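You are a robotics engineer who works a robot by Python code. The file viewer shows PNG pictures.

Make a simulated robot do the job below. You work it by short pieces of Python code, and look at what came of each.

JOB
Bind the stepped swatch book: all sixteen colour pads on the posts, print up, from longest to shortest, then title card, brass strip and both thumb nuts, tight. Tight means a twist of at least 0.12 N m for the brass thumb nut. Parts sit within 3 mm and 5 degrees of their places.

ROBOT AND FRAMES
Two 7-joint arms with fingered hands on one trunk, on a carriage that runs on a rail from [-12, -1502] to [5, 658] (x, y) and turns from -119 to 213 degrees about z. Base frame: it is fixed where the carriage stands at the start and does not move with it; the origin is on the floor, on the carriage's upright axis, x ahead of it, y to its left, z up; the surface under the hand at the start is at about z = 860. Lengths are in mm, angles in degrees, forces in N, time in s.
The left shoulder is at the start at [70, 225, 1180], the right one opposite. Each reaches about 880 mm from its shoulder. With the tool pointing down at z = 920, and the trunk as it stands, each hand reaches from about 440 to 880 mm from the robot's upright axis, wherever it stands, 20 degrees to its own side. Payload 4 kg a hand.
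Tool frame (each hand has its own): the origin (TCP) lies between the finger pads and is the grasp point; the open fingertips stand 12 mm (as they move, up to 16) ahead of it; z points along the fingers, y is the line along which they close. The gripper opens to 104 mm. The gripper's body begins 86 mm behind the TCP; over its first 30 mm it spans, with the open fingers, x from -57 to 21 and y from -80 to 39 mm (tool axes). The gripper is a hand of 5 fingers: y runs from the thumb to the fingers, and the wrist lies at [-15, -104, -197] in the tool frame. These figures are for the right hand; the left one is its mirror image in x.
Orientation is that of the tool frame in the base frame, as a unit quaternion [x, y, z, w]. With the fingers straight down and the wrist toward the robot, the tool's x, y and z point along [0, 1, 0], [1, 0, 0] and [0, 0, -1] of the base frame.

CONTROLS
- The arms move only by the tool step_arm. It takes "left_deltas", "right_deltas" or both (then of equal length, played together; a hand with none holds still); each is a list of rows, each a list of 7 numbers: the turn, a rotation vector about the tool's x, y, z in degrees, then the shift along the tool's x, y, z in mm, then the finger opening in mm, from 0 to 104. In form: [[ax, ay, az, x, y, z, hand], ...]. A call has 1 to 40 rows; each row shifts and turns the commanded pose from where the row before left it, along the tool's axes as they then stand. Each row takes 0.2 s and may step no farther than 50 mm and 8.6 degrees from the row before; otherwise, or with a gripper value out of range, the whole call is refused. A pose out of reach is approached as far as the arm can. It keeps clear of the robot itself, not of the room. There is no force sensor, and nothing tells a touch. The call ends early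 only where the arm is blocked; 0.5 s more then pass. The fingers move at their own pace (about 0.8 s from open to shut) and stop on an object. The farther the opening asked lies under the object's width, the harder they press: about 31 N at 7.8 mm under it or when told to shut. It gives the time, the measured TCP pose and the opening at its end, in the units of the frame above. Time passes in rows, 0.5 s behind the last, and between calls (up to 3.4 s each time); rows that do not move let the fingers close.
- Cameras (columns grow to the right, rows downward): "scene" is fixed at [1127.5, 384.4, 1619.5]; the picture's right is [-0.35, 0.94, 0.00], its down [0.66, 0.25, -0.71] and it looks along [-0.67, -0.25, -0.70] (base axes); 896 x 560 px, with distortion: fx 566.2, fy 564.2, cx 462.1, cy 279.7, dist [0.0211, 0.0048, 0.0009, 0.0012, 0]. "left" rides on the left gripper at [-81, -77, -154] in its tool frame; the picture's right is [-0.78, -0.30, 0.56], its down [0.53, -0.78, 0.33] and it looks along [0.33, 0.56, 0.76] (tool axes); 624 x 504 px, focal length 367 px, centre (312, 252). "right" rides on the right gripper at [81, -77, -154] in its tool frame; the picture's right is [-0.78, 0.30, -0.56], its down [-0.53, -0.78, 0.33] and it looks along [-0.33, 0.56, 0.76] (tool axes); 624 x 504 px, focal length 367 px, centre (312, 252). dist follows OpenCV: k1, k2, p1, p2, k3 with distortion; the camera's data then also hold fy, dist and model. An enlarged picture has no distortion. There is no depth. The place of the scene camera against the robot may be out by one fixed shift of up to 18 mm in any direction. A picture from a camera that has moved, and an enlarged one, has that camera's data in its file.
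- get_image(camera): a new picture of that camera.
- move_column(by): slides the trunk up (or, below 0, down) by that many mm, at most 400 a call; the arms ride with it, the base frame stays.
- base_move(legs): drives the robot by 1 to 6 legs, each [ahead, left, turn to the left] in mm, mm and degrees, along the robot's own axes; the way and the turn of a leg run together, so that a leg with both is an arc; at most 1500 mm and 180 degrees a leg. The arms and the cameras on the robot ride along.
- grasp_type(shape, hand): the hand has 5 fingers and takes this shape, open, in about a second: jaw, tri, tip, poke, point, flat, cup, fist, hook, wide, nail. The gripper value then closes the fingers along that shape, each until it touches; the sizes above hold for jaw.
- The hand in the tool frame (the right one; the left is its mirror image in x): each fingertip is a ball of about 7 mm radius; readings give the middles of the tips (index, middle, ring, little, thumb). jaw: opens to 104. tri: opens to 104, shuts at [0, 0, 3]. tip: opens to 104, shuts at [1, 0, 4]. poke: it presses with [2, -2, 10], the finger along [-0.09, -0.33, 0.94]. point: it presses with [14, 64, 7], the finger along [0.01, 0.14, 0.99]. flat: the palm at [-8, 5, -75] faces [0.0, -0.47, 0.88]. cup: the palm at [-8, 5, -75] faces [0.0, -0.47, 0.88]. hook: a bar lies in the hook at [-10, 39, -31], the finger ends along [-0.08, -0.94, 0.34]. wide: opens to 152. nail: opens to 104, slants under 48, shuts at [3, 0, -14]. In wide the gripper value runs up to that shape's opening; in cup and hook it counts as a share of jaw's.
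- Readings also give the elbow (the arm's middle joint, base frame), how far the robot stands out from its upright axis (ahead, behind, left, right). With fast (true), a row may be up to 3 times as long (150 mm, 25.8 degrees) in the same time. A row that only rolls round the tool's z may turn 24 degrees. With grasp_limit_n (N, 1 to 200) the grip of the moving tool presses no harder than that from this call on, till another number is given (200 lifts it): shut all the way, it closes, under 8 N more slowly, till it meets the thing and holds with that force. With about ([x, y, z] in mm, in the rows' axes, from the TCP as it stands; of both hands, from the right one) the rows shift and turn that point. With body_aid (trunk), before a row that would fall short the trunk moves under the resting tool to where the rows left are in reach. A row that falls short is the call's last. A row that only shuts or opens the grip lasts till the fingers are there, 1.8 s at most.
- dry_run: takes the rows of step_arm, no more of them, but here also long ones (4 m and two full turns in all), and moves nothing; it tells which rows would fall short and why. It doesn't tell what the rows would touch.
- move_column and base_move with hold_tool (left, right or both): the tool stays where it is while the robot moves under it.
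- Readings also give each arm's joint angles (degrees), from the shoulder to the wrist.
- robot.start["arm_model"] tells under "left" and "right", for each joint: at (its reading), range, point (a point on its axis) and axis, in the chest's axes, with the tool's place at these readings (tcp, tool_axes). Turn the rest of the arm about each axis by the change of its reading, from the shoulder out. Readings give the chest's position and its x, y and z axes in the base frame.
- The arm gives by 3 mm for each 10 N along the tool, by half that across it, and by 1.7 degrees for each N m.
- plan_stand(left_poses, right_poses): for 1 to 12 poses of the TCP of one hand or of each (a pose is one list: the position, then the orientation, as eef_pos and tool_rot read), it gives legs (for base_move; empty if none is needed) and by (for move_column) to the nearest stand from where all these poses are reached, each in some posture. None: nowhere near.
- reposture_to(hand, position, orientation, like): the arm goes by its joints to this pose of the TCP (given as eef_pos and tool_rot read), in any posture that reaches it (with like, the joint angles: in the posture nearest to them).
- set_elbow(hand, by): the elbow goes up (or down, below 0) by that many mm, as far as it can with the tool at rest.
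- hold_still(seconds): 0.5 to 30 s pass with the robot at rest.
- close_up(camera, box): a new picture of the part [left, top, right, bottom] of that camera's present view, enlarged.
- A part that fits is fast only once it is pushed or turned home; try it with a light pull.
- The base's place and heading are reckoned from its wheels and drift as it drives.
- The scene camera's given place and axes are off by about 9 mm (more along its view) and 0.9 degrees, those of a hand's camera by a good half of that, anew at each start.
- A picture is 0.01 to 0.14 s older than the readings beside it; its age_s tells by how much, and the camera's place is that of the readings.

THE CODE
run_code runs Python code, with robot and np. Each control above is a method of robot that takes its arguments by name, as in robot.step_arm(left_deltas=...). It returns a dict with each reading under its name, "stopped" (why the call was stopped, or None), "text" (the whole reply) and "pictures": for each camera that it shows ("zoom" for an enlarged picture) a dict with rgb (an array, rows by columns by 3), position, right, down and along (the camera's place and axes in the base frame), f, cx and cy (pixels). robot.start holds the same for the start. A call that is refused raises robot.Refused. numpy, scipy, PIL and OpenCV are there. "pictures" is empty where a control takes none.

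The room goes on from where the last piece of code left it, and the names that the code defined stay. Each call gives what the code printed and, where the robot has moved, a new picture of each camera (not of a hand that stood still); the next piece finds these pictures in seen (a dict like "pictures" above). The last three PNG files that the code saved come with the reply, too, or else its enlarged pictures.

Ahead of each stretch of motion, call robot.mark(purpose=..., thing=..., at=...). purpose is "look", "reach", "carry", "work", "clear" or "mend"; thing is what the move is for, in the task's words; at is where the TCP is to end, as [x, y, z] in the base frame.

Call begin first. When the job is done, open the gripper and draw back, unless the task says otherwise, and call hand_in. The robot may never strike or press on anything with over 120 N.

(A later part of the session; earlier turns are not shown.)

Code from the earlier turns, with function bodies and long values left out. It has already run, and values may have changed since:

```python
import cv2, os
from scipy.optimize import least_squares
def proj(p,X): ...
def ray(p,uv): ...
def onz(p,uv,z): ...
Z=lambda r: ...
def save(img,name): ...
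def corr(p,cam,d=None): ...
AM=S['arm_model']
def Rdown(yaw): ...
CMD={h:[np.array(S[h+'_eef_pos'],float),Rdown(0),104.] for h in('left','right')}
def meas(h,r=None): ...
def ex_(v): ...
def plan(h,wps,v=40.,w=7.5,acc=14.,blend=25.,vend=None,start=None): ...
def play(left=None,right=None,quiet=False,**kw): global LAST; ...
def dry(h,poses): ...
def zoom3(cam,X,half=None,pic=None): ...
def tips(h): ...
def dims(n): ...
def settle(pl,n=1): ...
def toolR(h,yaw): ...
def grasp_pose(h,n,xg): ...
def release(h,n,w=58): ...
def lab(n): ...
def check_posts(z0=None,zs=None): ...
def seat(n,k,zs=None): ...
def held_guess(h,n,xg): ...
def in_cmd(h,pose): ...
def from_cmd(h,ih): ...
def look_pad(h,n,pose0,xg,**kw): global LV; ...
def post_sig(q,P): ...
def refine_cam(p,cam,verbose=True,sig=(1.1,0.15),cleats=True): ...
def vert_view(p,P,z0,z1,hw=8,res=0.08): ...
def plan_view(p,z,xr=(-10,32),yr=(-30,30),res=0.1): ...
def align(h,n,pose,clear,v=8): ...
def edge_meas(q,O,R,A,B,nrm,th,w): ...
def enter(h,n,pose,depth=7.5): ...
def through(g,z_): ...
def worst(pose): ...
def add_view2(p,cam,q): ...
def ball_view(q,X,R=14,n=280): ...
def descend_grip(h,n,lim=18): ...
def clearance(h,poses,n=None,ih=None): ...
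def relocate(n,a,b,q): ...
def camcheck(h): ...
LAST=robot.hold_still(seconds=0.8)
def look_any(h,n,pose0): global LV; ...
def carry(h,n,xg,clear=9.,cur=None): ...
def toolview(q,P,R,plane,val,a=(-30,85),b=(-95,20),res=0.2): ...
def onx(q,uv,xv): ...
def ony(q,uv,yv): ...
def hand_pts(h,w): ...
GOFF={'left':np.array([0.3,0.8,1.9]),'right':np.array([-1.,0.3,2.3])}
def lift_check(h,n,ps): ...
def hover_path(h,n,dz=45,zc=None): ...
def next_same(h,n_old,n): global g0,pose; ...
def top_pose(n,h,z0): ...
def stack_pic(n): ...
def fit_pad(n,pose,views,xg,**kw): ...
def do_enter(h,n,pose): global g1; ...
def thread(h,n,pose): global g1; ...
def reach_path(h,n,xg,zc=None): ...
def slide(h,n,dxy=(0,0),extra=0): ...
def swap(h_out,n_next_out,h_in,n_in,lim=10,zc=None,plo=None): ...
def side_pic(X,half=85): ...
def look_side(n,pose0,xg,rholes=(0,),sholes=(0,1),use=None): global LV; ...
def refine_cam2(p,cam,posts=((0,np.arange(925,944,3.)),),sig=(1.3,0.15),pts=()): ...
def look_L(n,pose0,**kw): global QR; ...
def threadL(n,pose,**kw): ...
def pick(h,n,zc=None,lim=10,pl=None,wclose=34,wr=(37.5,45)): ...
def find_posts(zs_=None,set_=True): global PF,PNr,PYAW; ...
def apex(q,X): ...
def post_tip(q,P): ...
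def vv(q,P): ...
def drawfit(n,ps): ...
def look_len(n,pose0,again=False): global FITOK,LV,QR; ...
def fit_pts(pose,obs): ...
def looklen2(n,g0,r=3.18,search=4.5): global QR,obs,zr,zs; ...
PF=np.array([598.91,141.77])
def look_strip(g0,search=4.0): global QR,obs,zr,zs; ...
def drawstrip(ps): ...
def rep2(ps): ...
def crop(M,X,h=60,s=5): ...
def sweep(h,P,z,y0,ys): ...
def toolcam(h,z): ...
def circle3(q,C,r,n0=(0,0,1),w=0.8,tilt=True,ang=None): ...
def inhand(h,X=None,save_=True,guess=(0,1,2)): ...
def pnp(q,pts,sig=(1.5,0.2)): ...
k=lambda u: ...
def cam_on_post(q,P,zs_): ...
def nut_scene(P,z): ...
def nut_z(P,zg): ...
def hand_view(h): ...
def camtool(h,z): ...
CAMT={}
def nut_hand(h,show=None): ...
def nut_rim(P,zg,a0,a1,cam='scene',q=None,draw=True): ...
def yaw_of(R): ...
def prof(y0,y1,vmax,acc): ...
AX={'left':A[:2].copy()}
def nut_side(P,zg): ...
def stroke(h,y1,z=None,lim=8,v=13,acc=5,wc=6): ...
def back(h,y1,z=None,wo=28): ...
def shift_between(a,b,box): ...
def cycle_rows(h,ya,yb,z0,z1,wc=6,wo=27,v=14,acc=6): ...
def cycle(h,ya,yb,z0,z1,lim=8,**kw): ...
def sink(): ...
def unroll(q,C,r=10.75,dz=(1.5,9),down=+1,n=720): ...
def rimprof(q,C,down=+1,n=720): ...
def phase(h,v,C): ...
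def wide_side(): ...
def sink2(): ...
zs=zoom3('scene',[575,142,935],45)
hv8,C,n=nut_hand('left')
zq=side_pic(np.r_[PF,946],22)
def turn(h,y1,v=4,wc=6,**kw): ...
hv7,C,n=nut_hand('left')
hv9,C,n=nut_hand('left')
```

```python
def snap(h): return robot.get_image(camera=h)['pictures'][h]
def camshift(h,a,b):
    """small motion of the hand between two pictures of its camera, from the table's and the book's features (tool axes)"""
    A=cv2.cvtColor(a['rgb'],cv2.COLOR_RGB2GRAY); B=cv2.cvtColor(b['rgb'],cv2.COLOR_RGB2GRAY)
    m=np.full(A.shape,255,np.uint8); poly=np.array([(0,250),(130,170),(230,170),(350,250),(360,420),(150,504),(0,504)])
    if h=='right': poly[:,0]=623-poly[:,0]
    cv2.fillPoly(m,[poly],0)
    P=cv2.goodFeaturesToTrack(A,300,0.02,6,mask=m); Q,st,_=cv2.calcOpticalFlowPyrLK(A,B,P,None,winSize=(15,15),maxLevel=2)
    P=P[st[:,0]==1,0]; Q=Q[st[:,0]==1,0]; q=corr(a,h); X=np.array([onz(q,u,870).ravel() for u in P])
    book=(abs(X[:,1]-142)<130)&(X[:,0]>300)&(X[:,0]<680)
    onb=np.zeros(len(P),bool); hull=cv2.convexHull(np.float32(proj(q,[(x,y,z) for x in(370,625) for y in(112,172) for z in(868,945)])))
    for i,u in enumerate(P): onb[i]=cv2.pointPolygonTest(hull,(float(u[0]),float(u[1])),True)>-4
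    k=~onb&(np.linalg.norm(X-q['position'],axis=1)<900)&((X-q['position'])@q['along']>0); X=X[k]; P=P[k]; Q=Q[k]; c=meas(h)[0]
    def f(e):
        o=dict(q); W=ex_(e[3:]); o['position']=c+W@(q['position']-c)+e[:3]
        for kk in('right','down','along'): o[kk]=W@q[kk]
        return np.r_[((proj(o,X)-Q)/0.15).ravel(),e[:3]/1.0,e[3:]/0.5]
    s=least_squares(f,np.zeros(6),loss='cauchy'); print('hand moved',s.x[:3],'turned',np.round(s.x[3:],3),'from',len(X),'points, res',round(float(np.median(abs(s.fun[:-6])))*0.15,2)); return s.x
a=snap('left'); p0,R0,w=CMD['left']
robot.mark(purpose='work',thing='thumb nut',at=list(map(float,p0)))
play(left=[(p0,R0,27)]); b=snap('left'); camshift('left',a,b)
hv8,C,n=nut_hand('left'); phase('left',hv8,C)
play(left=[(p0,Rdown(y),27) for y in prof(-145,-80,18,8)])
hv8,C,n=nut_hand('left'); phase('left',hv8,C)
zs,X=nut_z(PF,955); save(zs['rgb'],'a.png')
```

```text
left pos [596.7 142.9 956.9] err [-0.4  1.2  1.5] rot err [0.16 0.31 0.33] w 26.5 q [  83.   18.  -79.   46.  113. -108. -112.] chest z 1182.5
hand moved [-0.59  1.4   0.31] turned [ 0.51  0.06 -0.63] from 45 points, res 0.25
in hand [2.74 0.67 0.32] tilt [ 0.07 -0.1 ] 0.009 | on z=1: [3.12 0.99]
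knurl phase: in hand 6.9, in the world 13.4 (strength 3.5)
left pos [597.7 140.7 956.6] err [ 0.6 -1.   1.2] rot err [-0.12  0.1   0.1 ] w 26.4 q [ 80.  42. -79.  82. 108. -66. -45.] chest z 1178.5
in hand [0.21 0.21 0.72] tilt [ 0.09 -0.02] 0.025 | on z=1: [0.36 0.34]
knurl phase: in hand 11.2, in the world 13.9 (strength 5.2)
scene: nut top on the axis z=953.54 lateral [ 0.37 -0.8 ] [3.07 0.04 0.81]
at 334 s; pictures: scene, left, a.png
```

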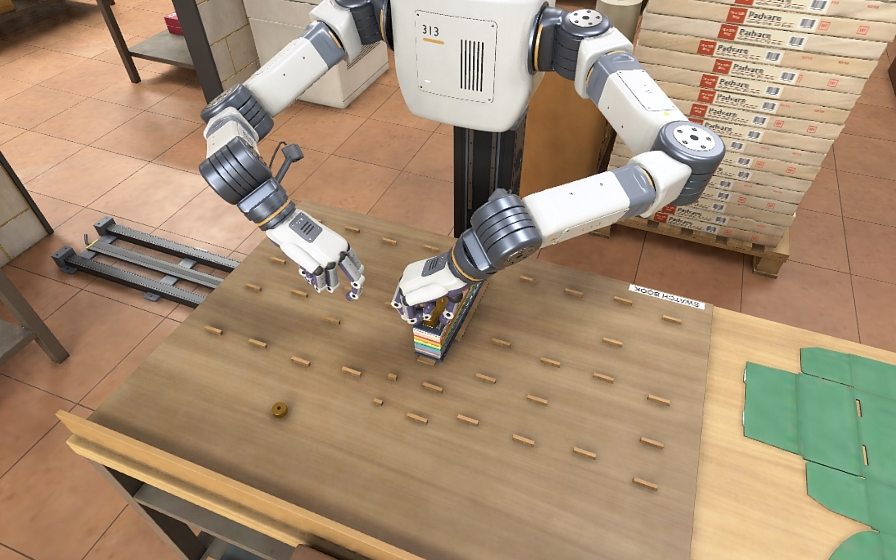

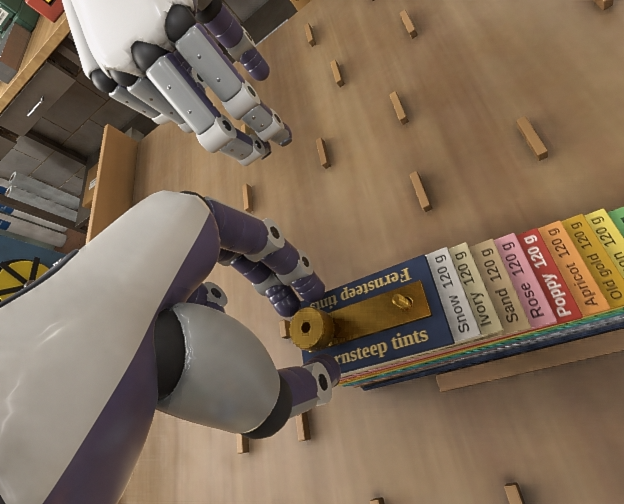

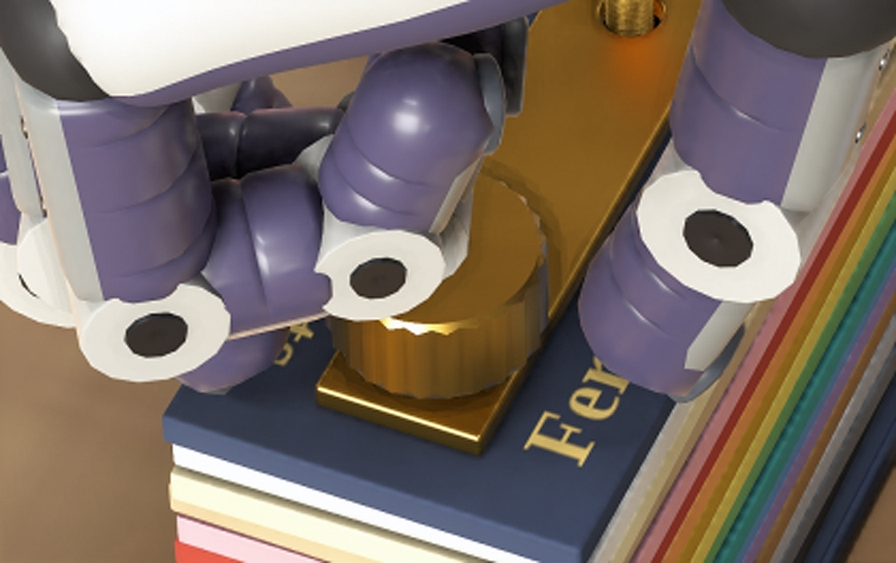

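```python
def tighten(h,lim,ymin,step=12,z=None):
    p0,R0,w=CMD[h]; c=np.r_[AX[h],p0[2] if z is None else z]; y=yaw_of(R0)
    robot.mark(purpose='work',thing='thumb nut',at=list(map(float,c)))
    play(**{h:[(c,R0,0)]*3},grasp_limit_n=lim); v,C,n=nut_hand(h); _,w0=phase(h,v,C); tot=0; still=0
    while y-step>=ymin-0.1:
        turn(h,y-step,v=6,wc=0); y-=step
        v,C,n=nut_hand(h); _,w1=phase(h,v,C); d=(w0-w1+1.5)%15-1.5; tot+=d; w0=w1; print('   nut advanced %.1f, in all %.1f'%(d,tot))
        still=still+1 if d<1.5 else 0
        if still>=1 and tot>-5: break
    return v
v=tighten('left',20,-145)
zs=zoom3('scene',[540,142,915],75); save(zs['rgb'],'a.png'); save(v['rgb'],'b.png')
```

```text
left pos [597.4 140.6 956.3] err [ 0.3 -1.1  0.9] rot err [-0.12  0.1   0.1 ] w 13.1 q [ 80.  42. -79.  82. 108. -66. -45.] chest z 1178.5
in hand [ 0.13 -0.69 -1.05] tilt [-0.69 -0.59] 0.029 | on z=1: [1.27 0.27]
knurl phase: in hand 10.6, in the world 14.5 (strength 6.2)
left pos [598.2 140.6 956.1] err [ 1.1 -1.1  0.7] rot err [-0.23  0.12  0.17] w 13.1 q [ 81.  38. -79.  75. 113. -73. -59.] chest z 1178.6
[[-9.1, 12.8, 4.2], [8.8, 12.9, 3.1], [-3.5, -14.5, 2.9]]
in hand [0.87 0.25 0.3 ] tilt [-0.16  0.03] 0.03 | on z=1: [1.26 0.58]
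knurl phase: in hand 14.5, in the world 13.7 (strength 6.0)
   nut advanced 0.8, in all 0.8
at 337 s; pictures: scene, left, a.png, b.png
```

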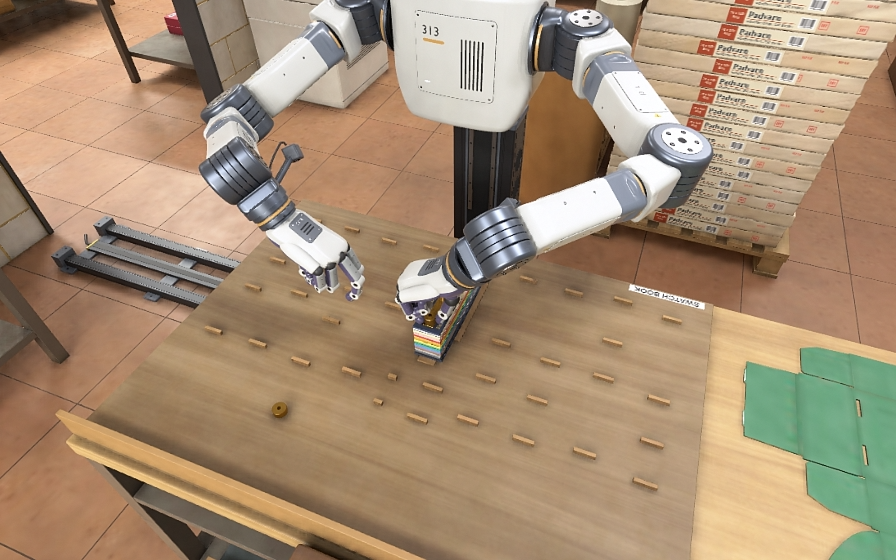

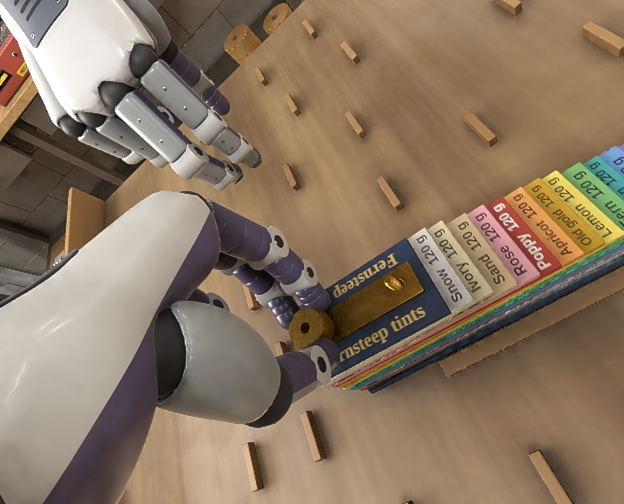

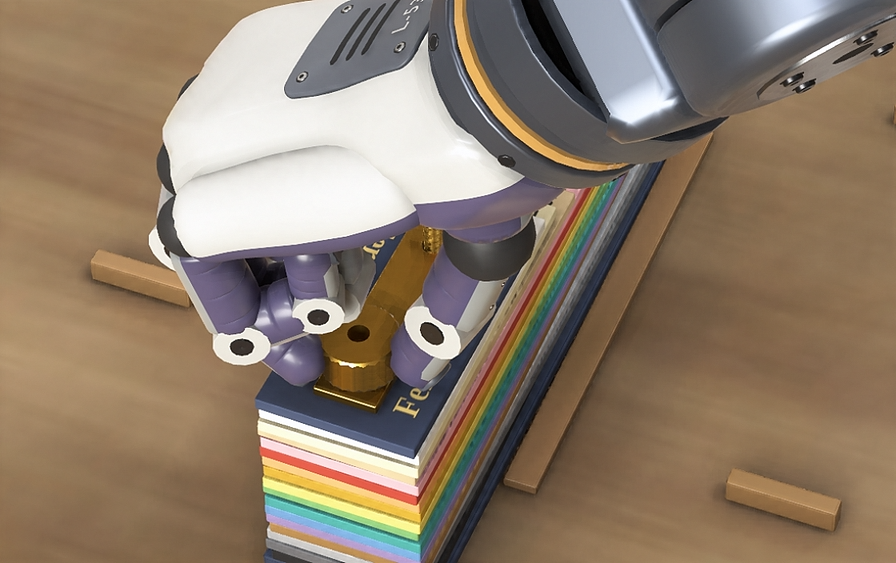

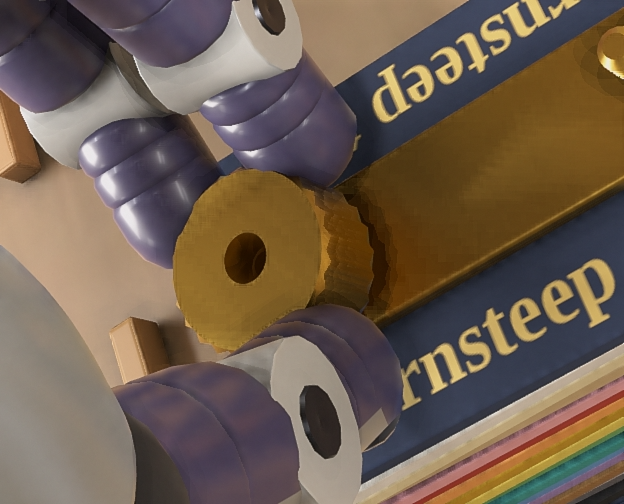

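```python
turn('left',-102,v=5,wc=0)
v2,C,n=nut_hand('left'); phase('left',v2,C)
save(np.hstack([v['rgb'],v2['rgb']]),'b.png')
```

```text
left pos [597.3 140.4 956.2] err [ 0.2 -1.3  0.8] rot err [-0.33  0.15  0.52] w 12.1 q [ 80.  35. -78.  70. 115. -80. -70.] chest z 1178.6
[[-7.9, 12.7, 4.3], [9.2, 13.3, 4.2], [-3.5, -14.5, 2.9]]
in hand [ 1.42 -0.4  -0.27] tilt [-0.71 -0.03] 0.038 | on z=1: [2.13 0.19]
knurl phase: in hand 6.1, in the world 12.5 (strength 5.6)
at 338 s; pictures: scene, left, b.png
```

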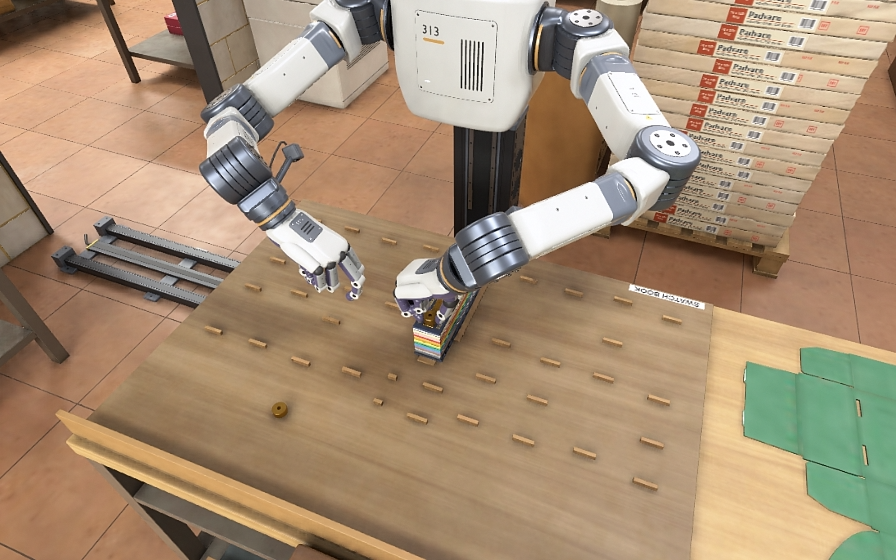

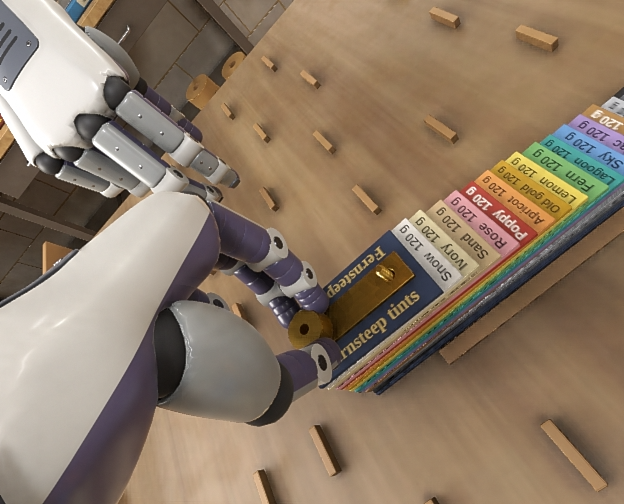

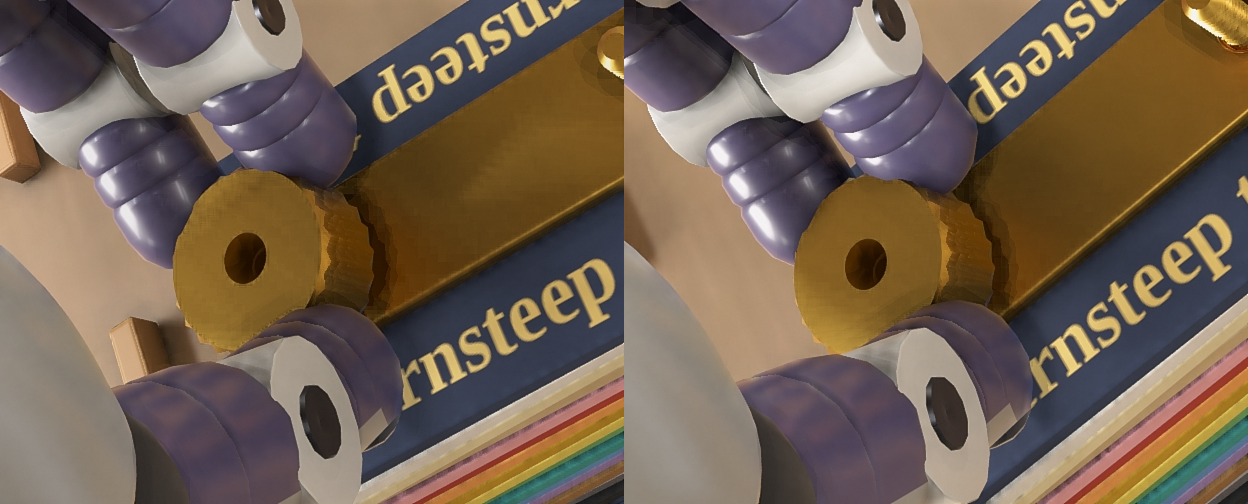

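```python
turn('left',-112,v=5,wc=0,grasp_limit_n=24)
v3,C,n=nut_hand('left'); phase('left',v3,C)
save(np.hstack([v2['rgb'],v3['rgb']]),'b.png')
zs=zoom3('scene',[500,142,915],75); save(zs['rgb'],'a.png')
```

```text
left pos [596.9 141.1 956.9] err [-0.2 -0.6  1.5] rot err [-0.27 -0.18  0.44] w 12.2 q [ 81.  32. -77.  65. 116. -87. -80.] chest z 1178.6
[[-8.7, 12.0, 3.5], [8.1, 13.9, 3.9], [-3.5, -14.5, 2.9]]
in hand [2.61 0.57 0.82] tilt [ 0.2  -0.56] 0.038 | on z=1: [2.71 0.65]
knurl phase: in hand 4.0, in the world 4.4 (strength 4.1)
at 339 s; pictures: scene, left, b.png, a.png
```

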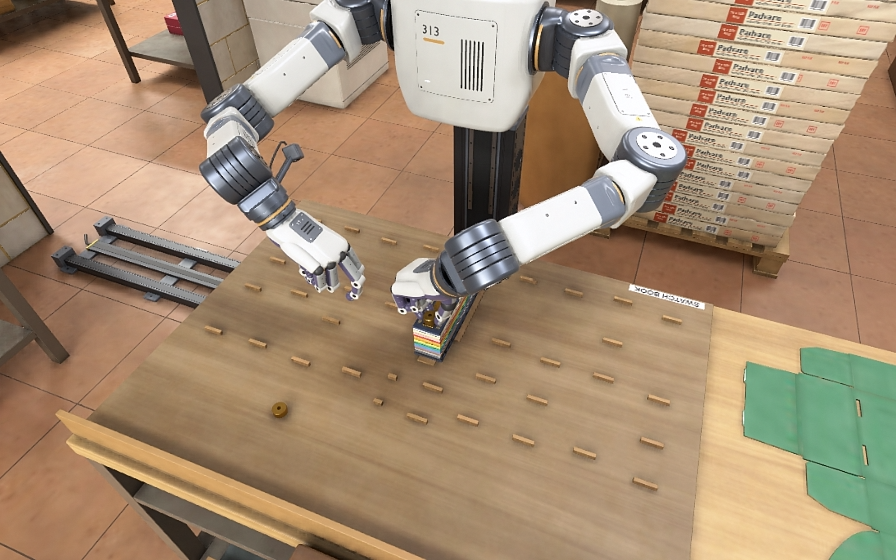

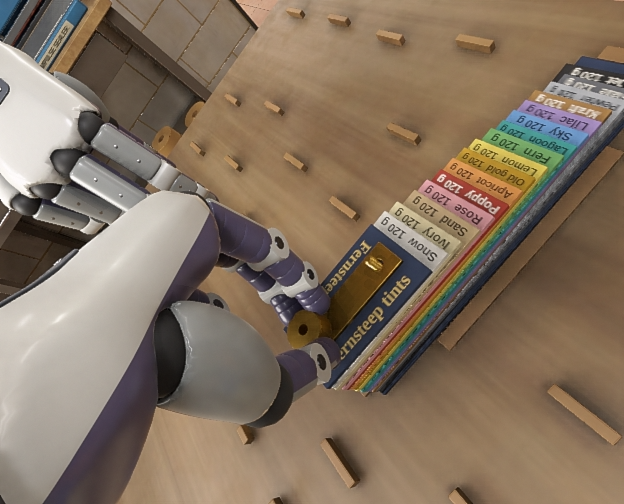

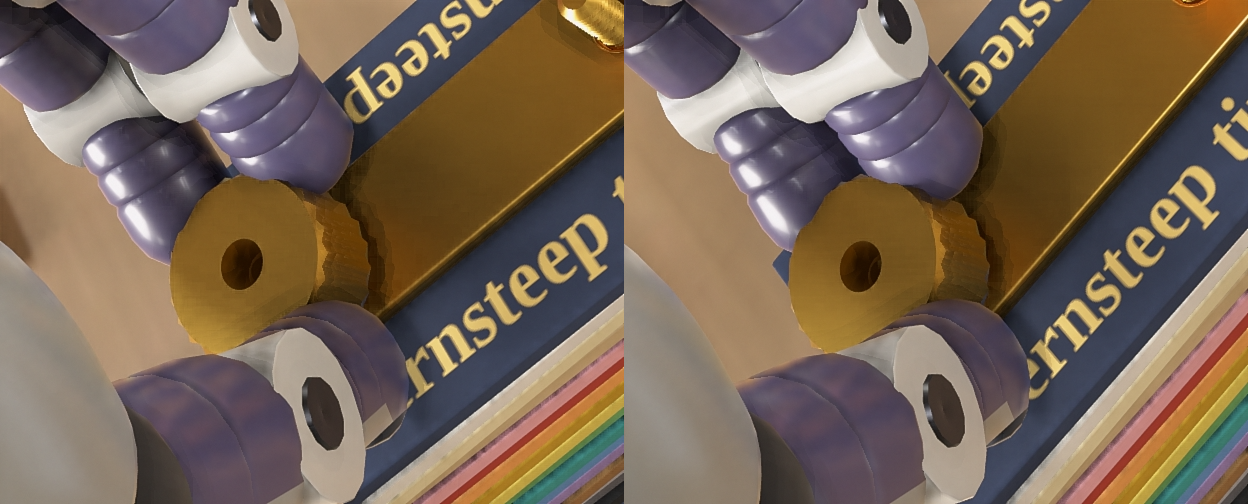

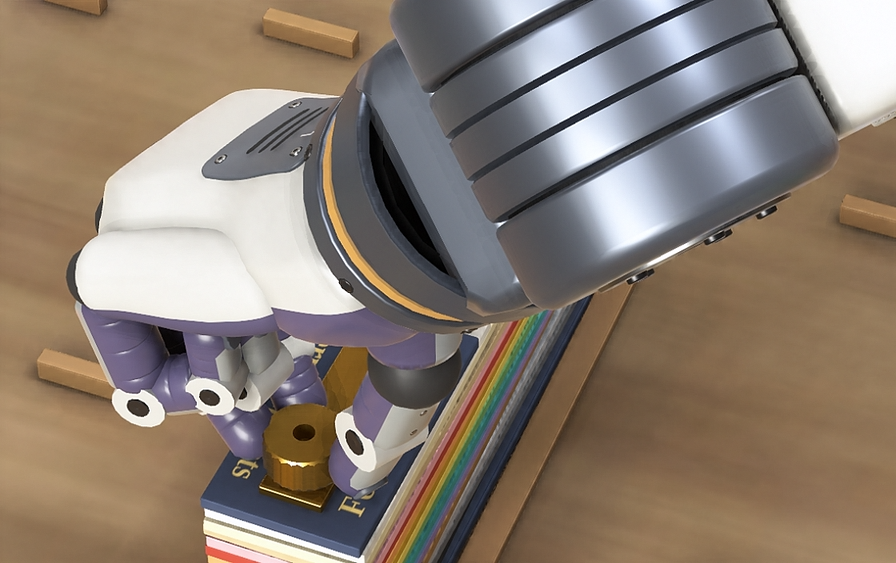

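```python
def camshift(h,a,b,show=False,Rtool=None):
    A=cv2.cvtColor(a['rgb'],cv2.COLOR_RGB2GRAY); B=cv2.cvtColor(b['rgb'],cv2.COLOR_RGB2GRAY)
    m=np.full(A.shape,255,np.uint8); poly=np.array([(0,250),(130,170),(230,170),(350,250),(360,420),(150,504),(0,504)])
    if h=='right': poly[:,0]=623-poly[:,0]
    cv2.fillPoly(m,[poly],0); m[:6]=0; m[-6:]=0; m[:,:6]=0; m[:,-6:]=0
    P=cv2.goodFeaturesToTrack(A,500,0.01,5,mask=m); Q,st,_=cv2.calcOpticalFlowPyrLK(A,B,P,None,winSize=(17,17),maxLevel=2,criteria=(3,50,0.001))
    P=P[st[:,0]==1,0]; Q=Q[st[:,0]==1,0]; q=corr(a,h); o=np.array(q['position']); D=np.array([ray(q,u)[0] for u in P])
    X=[];W=[]
    hull=cv2.convexHull(np.float32(proj(q,[(x,y,z) for x in(370,625) for y in(112,172) for z in(868,945)])))
    ch=cv2.convexHull(np.float32(proj(q,[meas('right' if h=='left' else 'left')[0]+[x,y,z] for x in(-70,70) for y in(-130,70) for z in(-15,60)]))) if False else None
    for u,d in zip(P,D):
        x=o+d*(870-o[2])/d[2] if d[2]<-0.02 else o+d*4000
        if not(d[2]<-0.02 and 290<x[0]<900 and -230<x[1]<900): x=o+d*min(4000,(300-o[2])/d[2] if d[2]<-0.02 else 4000)
        X.append(x); W.append(cv2.pointPolygonTest(hull,(float(u[0]),float(u[1])),True)<-5)
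    k=np.array(W); X=np.array(X)[k]; P=P[k]; Q=Q[k]
    Rt=Rtool if Rtool is not None else meas(h)[1]; c=o-Rt@CAMT[h]
    def f(e):
        oo=dict(q); Wm=ex_(e[3:]); oo['position']=c+Wm@(o-c)+e[:3]
        for kk in('right','down','along'): oo[kk]=Wm@q[kk]
        return np.r_[((proj(oo,X)-Q)/0.1).ravel(),e[:3]/5.0,e[3:]/2]
    s=least_squares(f,np.zeros(6),loss='soft_l1'); s=least_squares(f,s.x,loss='cauchy'); rt=Rt.T@s.x[3:]; u=np.array([-15 if h=='left' else 15,104,197.]); u/=np.linalg.norm(u)
    res=np.linalg.norm(s.fun[:-6].reshape(-1,2),axis=1)*0.1
    print('tool axes: moved',Rt.T@s.x[:3],'turned',np.round(rt,2),'| about the wrist line %.2f deg -> %.2f N m'%(rt@u,rt@u/1.7/u[2]),'|',len(X),'points, res',round(float(np.median(res)),2))
    if show:
        im=a['rgb'].copy()
        for p_,q_,e in zip(P,Q,res): cv2.line(im,tuple(map(int,p_)),tuple(map(int,p_+(q_-p_)*4)),(0,255,0) if e<0.3 else (255,0,0),1)
        save(im,'flow.png')
    return s.x
camshift('left',a,b,True,Rdown(-145))
for j,(pt,ax) in enumerate(zip(AM['left']['point'],AM['left']['axis'])): print(j,np.array(AM['left']['tool_axes'])@(np.array(pt)-AM['left']['tcp']),np.array(AM['left']['tool_axes'])@np.array(ax))
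```

```text
tool axes: moved [-1.18 -0.45  0.03] turned [ 0.16 -0.52  0.61] | about the wrist line 0.28 deg -> 0.19 N m | 260 points, res 0.4
0 [-182.16 -475.01   15.6 ] [-1. -0.  0.]
1 [-112.16 -474.97   15.57] [-0.    0.29 -0.96]
2 [ -37.1  -408.89   35.68] [-0.74 -0.65 -0.2 ]
3 [ 132.7  -243.85   66.47] [-0.63  0.54  0.56]
4 [ 104.13 -189.04  -17.57] [ 0.41 -0.39  0.83]
5 [  15.09 -104.47 -197.21] [-0.89 -0.36  0.27]
6 [  15.09  -71.33 -153.34] [ 0.  -0.6 -0.8]
at 339 s; pictures: flow.png
```

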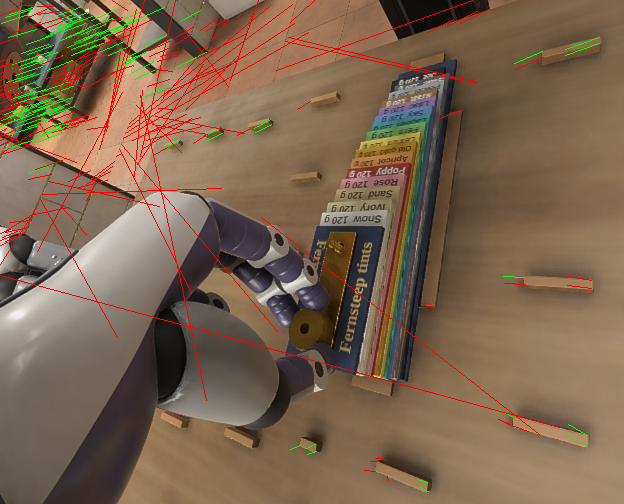

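```python
a=snap('left'); p0,R0,w=CMD['left']
robot.mark(purpose='clear',thing='thumb nut',at=[610.,330.,968.])
play(left=[(p0,R0,28)]); b=snap('left'); camshift('left',a,b,True)
v4,C,n=nut_hand('left'); phase('left',v4,C)
zs,X=nut_z(PF,955); save(zs['rgb'],'a.png')
```

```text
left pos [596.5 141.6 955. ] err [-0.6 -0.1 -0.4] rot err [-0.29 -0.29  0.1 ] w 28.3 q [ 81.  31. -77.  64. 116. -87. -80.] chest z 1178.6
tool axes: moved [ 0.35  0.41 -0.52] turned [0.27 0.31 0.52] | about the wrist line 0.58 deg -> 0.39 N m | 143 points, res 0.51
in hand [-0.24 -1.99 -2.19] tilt [-2.05 -0.74] 0.05 | on z=1: [ 1.54 -0.5 ]
knurl phase: in hand 3.1, in the world 5.0 (strength 4.5)
scene: nut top on the axis z=955.04 lateral [ 0.38 -0.82] [2.88 0.   1.  ]
at 340 s; pictures: scene, left, flow.png, a.png
```

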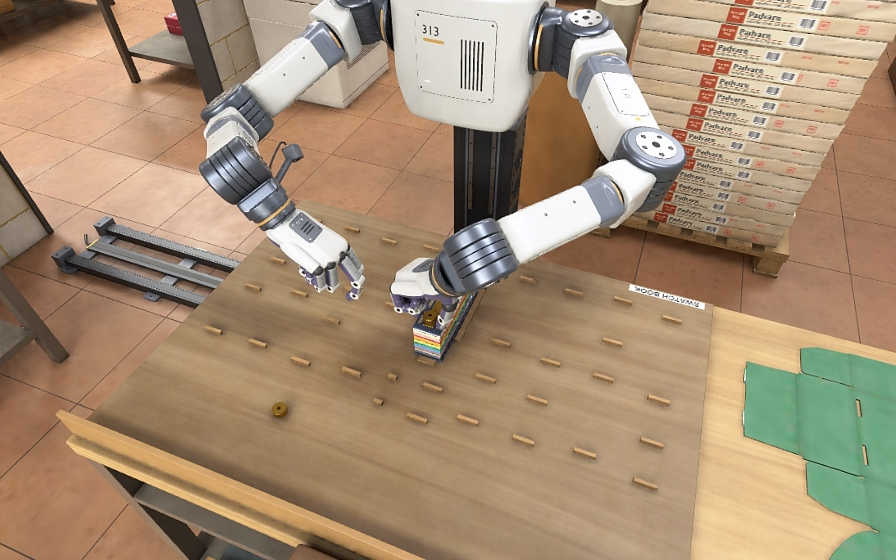

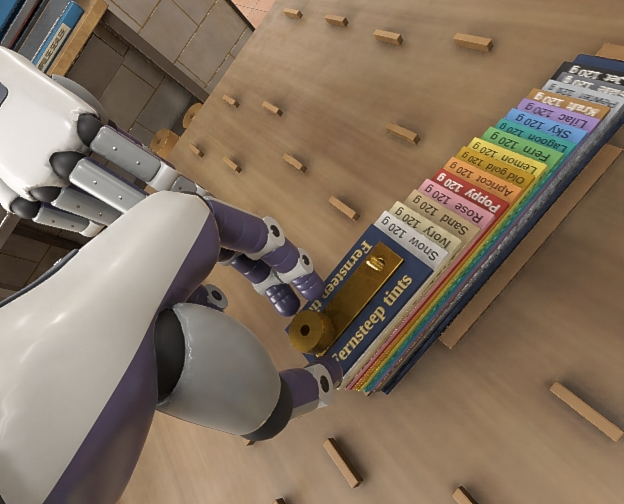

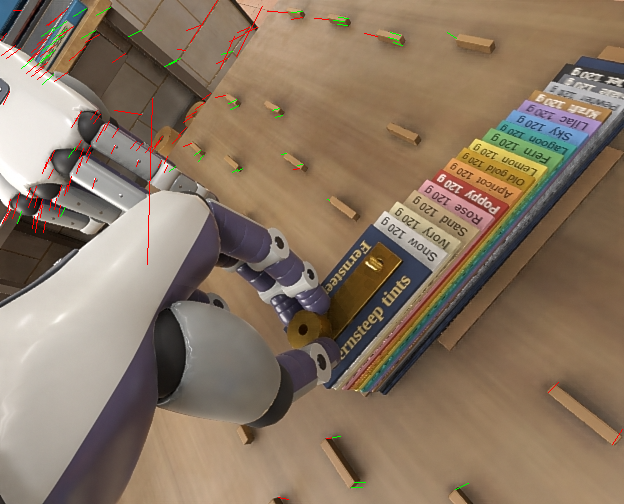

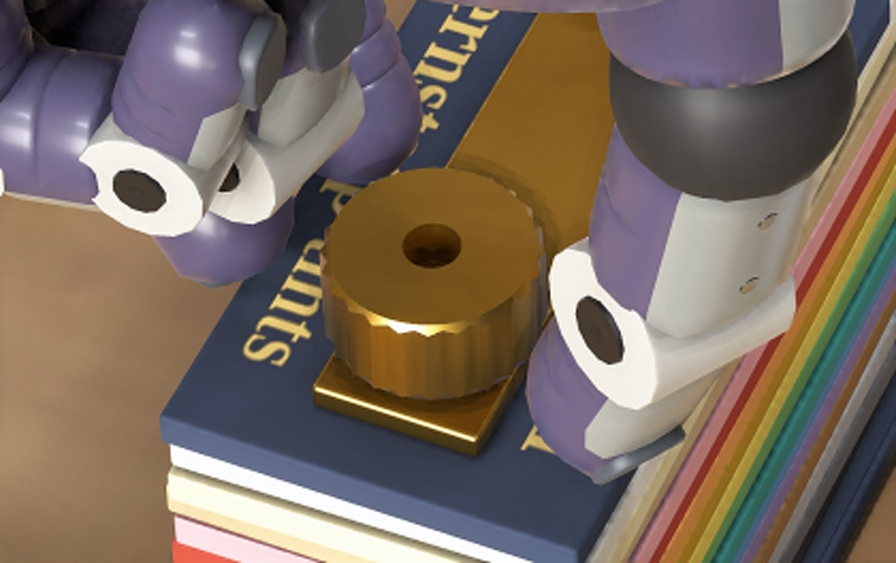

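```python
p0,R0,w=CMD['left']
plL=plan('left',[([p0[0],p0[1],992],R0,30),([603,230,990],Rdown(-98),36),([610,330,970],Rdown(-90),40)],v=30,acc=10,blend=14)
YB=10; R=Rdown(YB); g=np.r_[785.8,-21.3,885.0]+GOFF['right']*[1,1,0]
q0,Q0,_=CMD['right']
plR=plan('right',[([690,-30,955],Rdown(50),48),(g+[0,0,40],R,40),(g,R,40,16)],v=40,acc=12,blend=14)
plR=[CMD['right']]*2+plR
print(len(plL),len(plR),clearance('left',plL)); dry('left',plL); dry('right',plR)
robot.mark(purpose='reach',thing='thumb nut',at=list(map(float,g)))
play(left=plL,right=plR); print(LAST['right_fingertips'])
v,C,n=nut_hand('right'); save(v['rgb'],'a.png')
zb2=corr(zoom3('scene',[575,142,940],40),'scene'); save(zb2['rgb'],'b.png')
```

```text
11 18 (15.3, 0, 2)
11 rows; every row is in reach
left fingertips at the last pose, as now bent (base frame): [[601.0, 309.0, 966.0], [619.0, 309.0, 966.0], [635.0, 336.0, 1027.0], [646.0, 339.0, 1033.0], [610.0, 352.0, 967.0]]
18 rows; every row is in reach
right fingertips at the last pose, as now bent (base frame): [[819.0, -7.0, 880.0], [822.0, -25.0, 880.0], [782.0, -48.0, 939.0], [783.0, -59.0, 946.0], [747.0, -29.0, 881.0]]
left pos [610.3 330.1 971.1] err [0.3 0.1 1.1] rot err [-0.11  0.11  0.34] w 38.8 q [ 81.  49. -74.  59. 117. -88. -80.] chest z 1181.0
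right pos [784.  -22.4 882.3] err [-0.8 -1.4 -2.7] rot err [-0.07 -0.09 -0.18] w 40.6 q [ 74.  -1. -65.  33.  46. -55.  25.] chest z 1181.0
[[9.5, 26.8, 3.3], [-8.6, 27.2, 4.1], [-25.2, -6.6, -55.3], [-37.3, -7.1, -61.4], [-0.1, -28.8, 3.1]]
in hand [-3.03  2.16 -1.81] tilt [ 0.05 -1.22] 0.106 | on z=1: [-4.61  3.68]
at 345 s; pictures: scene, right, left, a.png, b.png
```

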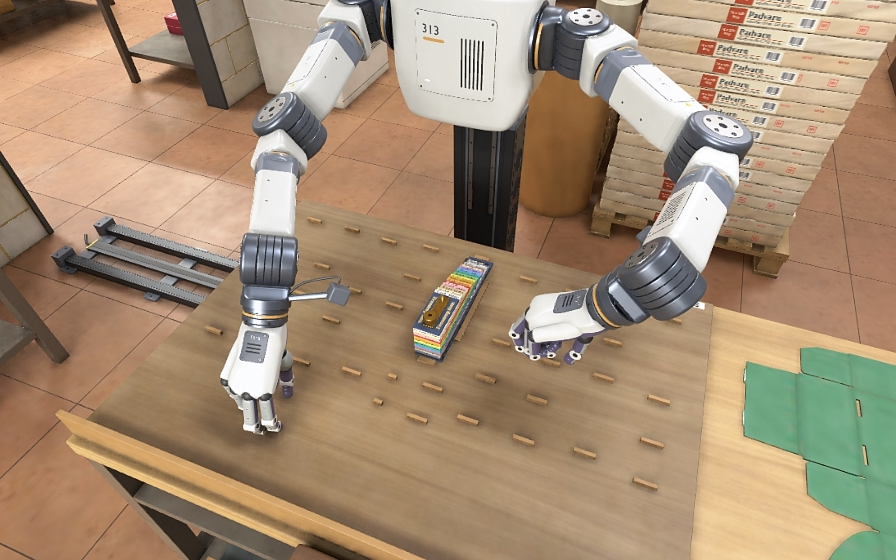

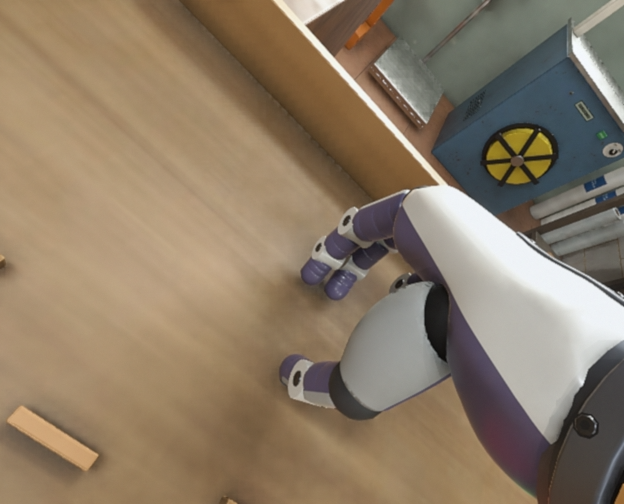

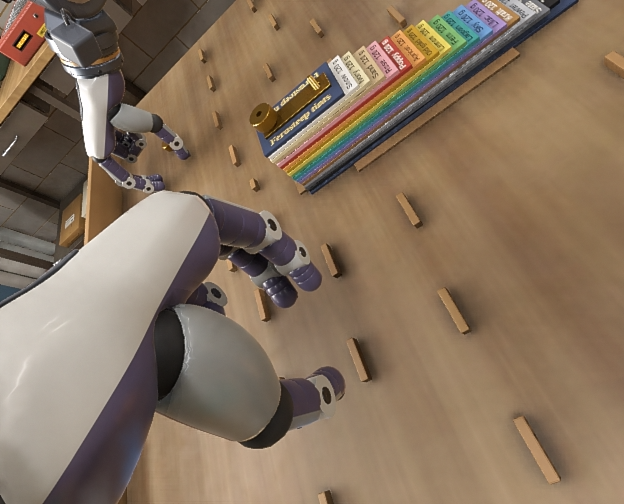

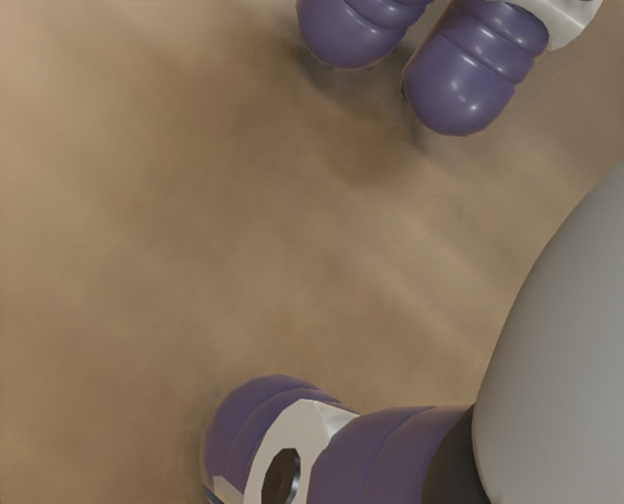

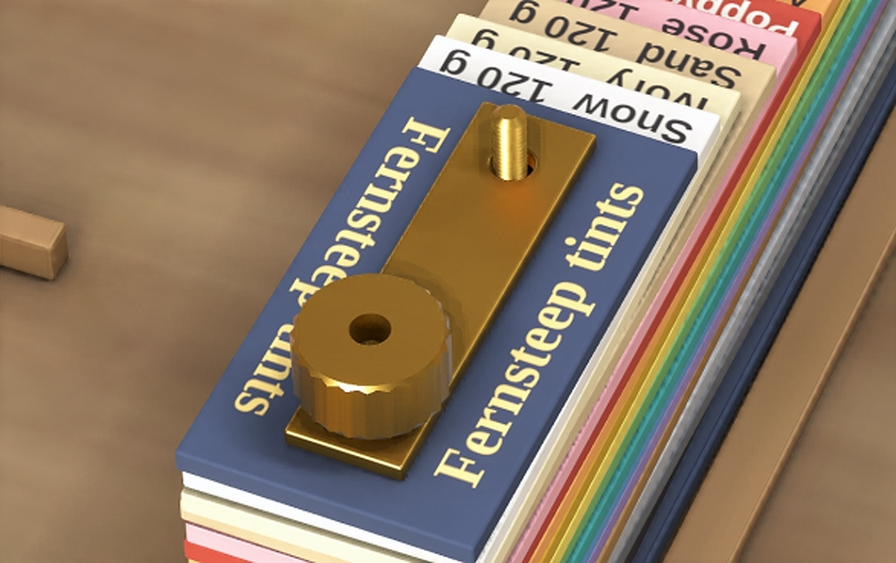

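```python
z1=Z(robot.close_up(camera='left',box=[110,105,220,194])); save(cv2.resize(z1['rgb'],None,fx=1.5,fy=1.5,interpolation=cv2.INTER_CUBIC),'a.png')
z2=Z(robot.close_up(camera='scene',box=[195,355,340,446])); save(z2['rgb'],'b.png')
z3=Z(robot.close_up(camera='right',box=[260,220,500,414])); save(z3['rgb'],'c.png')
for a_ in plR: print(np.round(a_[0],1),round(yaw_of(a_[1])),round(a_[2]))
print(LAST['text'])
```

```text
[600. -25. 965.] 90 60
[600. -25. 965.] 90 60
[603.2 -25.2 964.6] 89 60
[611.4 -25.6 963.7] 85 58
[624.5 -26.4 962.3] 79 57
[641.  -27.3 960.4] 72 55
[657.7 -28.2 958.6] 64 52
[674.4 -29.1 956.7] 57 50
[691.2 -29.7 954.4] 50 48
[708.7 -28.2 949.1] 42 46
[726.3 -26.5 943.5] 35 45
[743.9 -24.9 937.9] 27 43
[761.5 -23.2 932.4] 20 42
[775.9 -21.8 927.8] 14 41
[783.4 -21.1 921.4] 11 40
[784.8 -21.  908.2] 10 40
[784.8 -21.  892.5] 10 40
[784.8 -21.  885. ] 10 40
clock: 344.5
left_eef_pos: [610.3, 330.1, 971.1]
left_tool_rot: [1.0, 0.003, -0.001, 0.001]
left_width: 38.8
left_shape: tri
left_fingertips: [[-9.8, 27.4, 4.1], [8.4, 27.1, 4.3], [24.1, -7.4, -55.1], [36.2, -8.9, -62.4], [0.7, -26.7, 3.6]]
left_joint angles: [80.6, 48.6, -74.2, 59.2, 116.9, -87.7, -79.7]
left_elbow: [306.1, 468.0, 1148.0]
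right_eef_pos: [784.0, -22.4, 882.3]
right_tool_rot: [0.644, 0.765, 0.0, 0.001]
right_width: 40.6
right_shape: tri
right_fingertips: [[9.5, 26.8, 3.3], [-8.6, 27.2, 4.1], [-25.2, -6.6, -55.3], [-37.3, -7.1, -61.4], [-0.1, -28.8, 3.1]]
right_joint angles: [74.0, -0.9, -65.2, 32.9, 45.5, -55.0, 25.3]
right_elbow: [400.4, -201.7, 1098.1]
left joints allow a turn about the tool's z of: [50.0, -250.0]
right joints allow a turn about the tool's z of: [30.0, -20.0]
trunk travel left (down, up): [-675.0, 265.0]
robot x, y, heading: [-3.4, 2.4, -0.1]
stands out: [849.0, 228.0, 879.0, 1723.0]
chest position: [-0.1, -0.6, 1181.0]
chest axes: [[1.0, 0.0, 0.0], [0.0, 1.0, 0.0001], [0.0, -0.0001, 1.0]]
at 345 s; pictures: a.png, b.png, c.png
```

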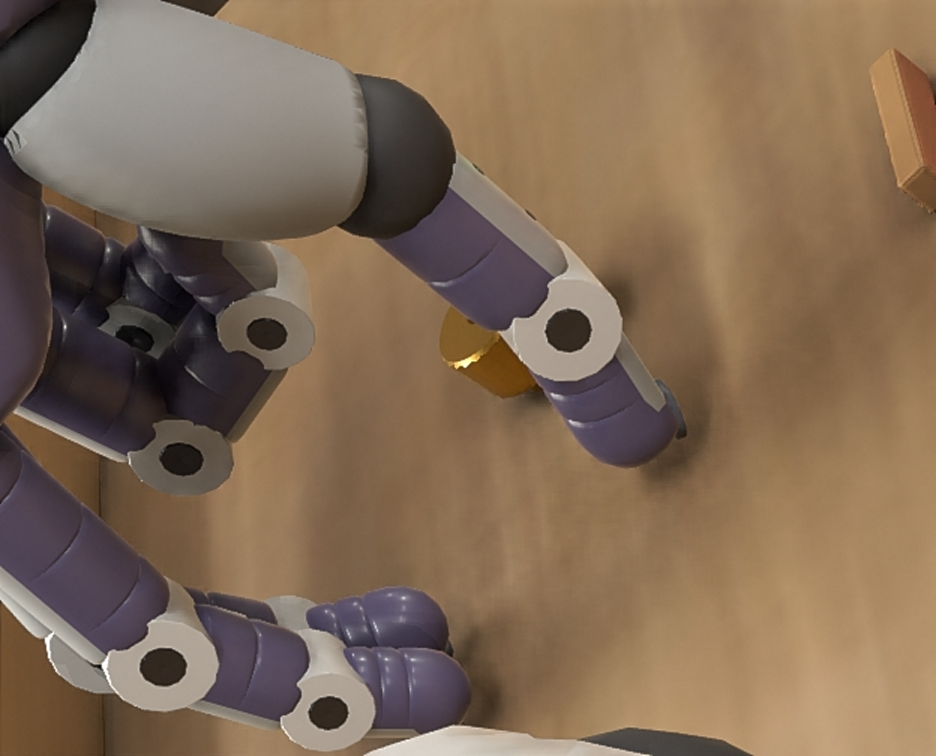

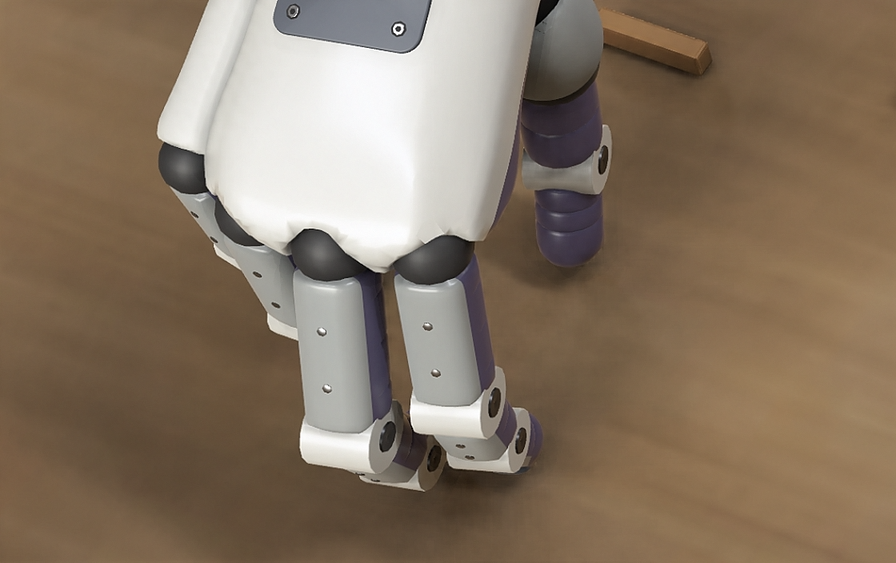

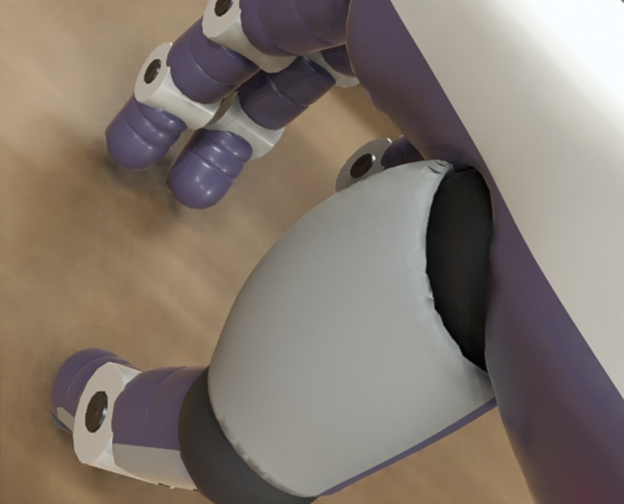

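```python
q=corr(z1,'left'); print('now',onz(q,k((470,320)),882.5))
sc=corr(robot.get_image(camera='scene')['pictures']['scene'],'scene'); print('scene px',onz(sc,(279,407),882.5), proj(sc,[785.8,-21.3,882.5]), proj(sc,tips('right')))
print(proj(q,[785.8,-21.3,882.5])*1.5, proj(q,tips('right'))*1.5)
```

```text
now [[786.58 -75.38 882.5 ]]
scene px [[784.46 -21.43 882.5 ]] [[278.55 407.77]] [[277.55 424.9 ]
 [265.64 423.3 ]
 [255.16 378.02]
 [246.14 373.81]
 [287.06 391.47]]
[[499.01 525.  ]] [[431.51 673.72]
 [414.43 615.15]
 [192.95 207.93]
 [147.19 143.75]
 [636.47 396.09]]
at 345 s; pictures: none, as the robot has not moved
```

```python
p0,R0,w=CMD['right']; g=np.array([786.6,-75.4,886.5])+[-0.5,0.8,0]
pl=plan('right',[(p0+[-1,-10,4],R0,44),(g+[0,0,1.5],R0,44)],v=12,acc=5,blend=5)
dry('right',pl)
robot.mark(purpose='mend',thing='thumb nut',at=list(map(float,g)))
play(right=settle(pl)); print(LAST['right_fingertips'])
v,C,n=nut_hand('right'); save(v['rgb'],'a.png')
z1=corr(zoom3('left',[786,-75,882],45),'left'); save(z1['rgb'],'b.png')
```

```text
7 rows; every row is in reach
right fingertips at the last pose, as now bent (base frame): [[811.0, -63.0, 883.0], [814.0, -80.0, 883.0], [783.0, -102.0, 942.0], [784.0, -114.0, 949.0], [758.0, -81.0, 884.0]]
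right pos [785.9 -76.6 886.3] err [-0.2 -2.  -1.7] rot err [-0.07 -0.09 -0.18] w 44.0 q [ 73.   7. -66.  40.  48. -56.  24.] chest z 1181.9
[[9.6, 29.1, 4.0], [-9.3, 29.1, 4.3], [-25.2, -6.6, -55.3], [-37.3, -7.1, -61.4], [-0.6, -29.9, 3.4]]
in hand [-0.76 -3.28  2.98] tilt [ 0.13 -0.3 ] 0.018 | on z=1: [ 0.29 -4.25]
at 346 s; pictures: scene, right, a.png, b.png
```

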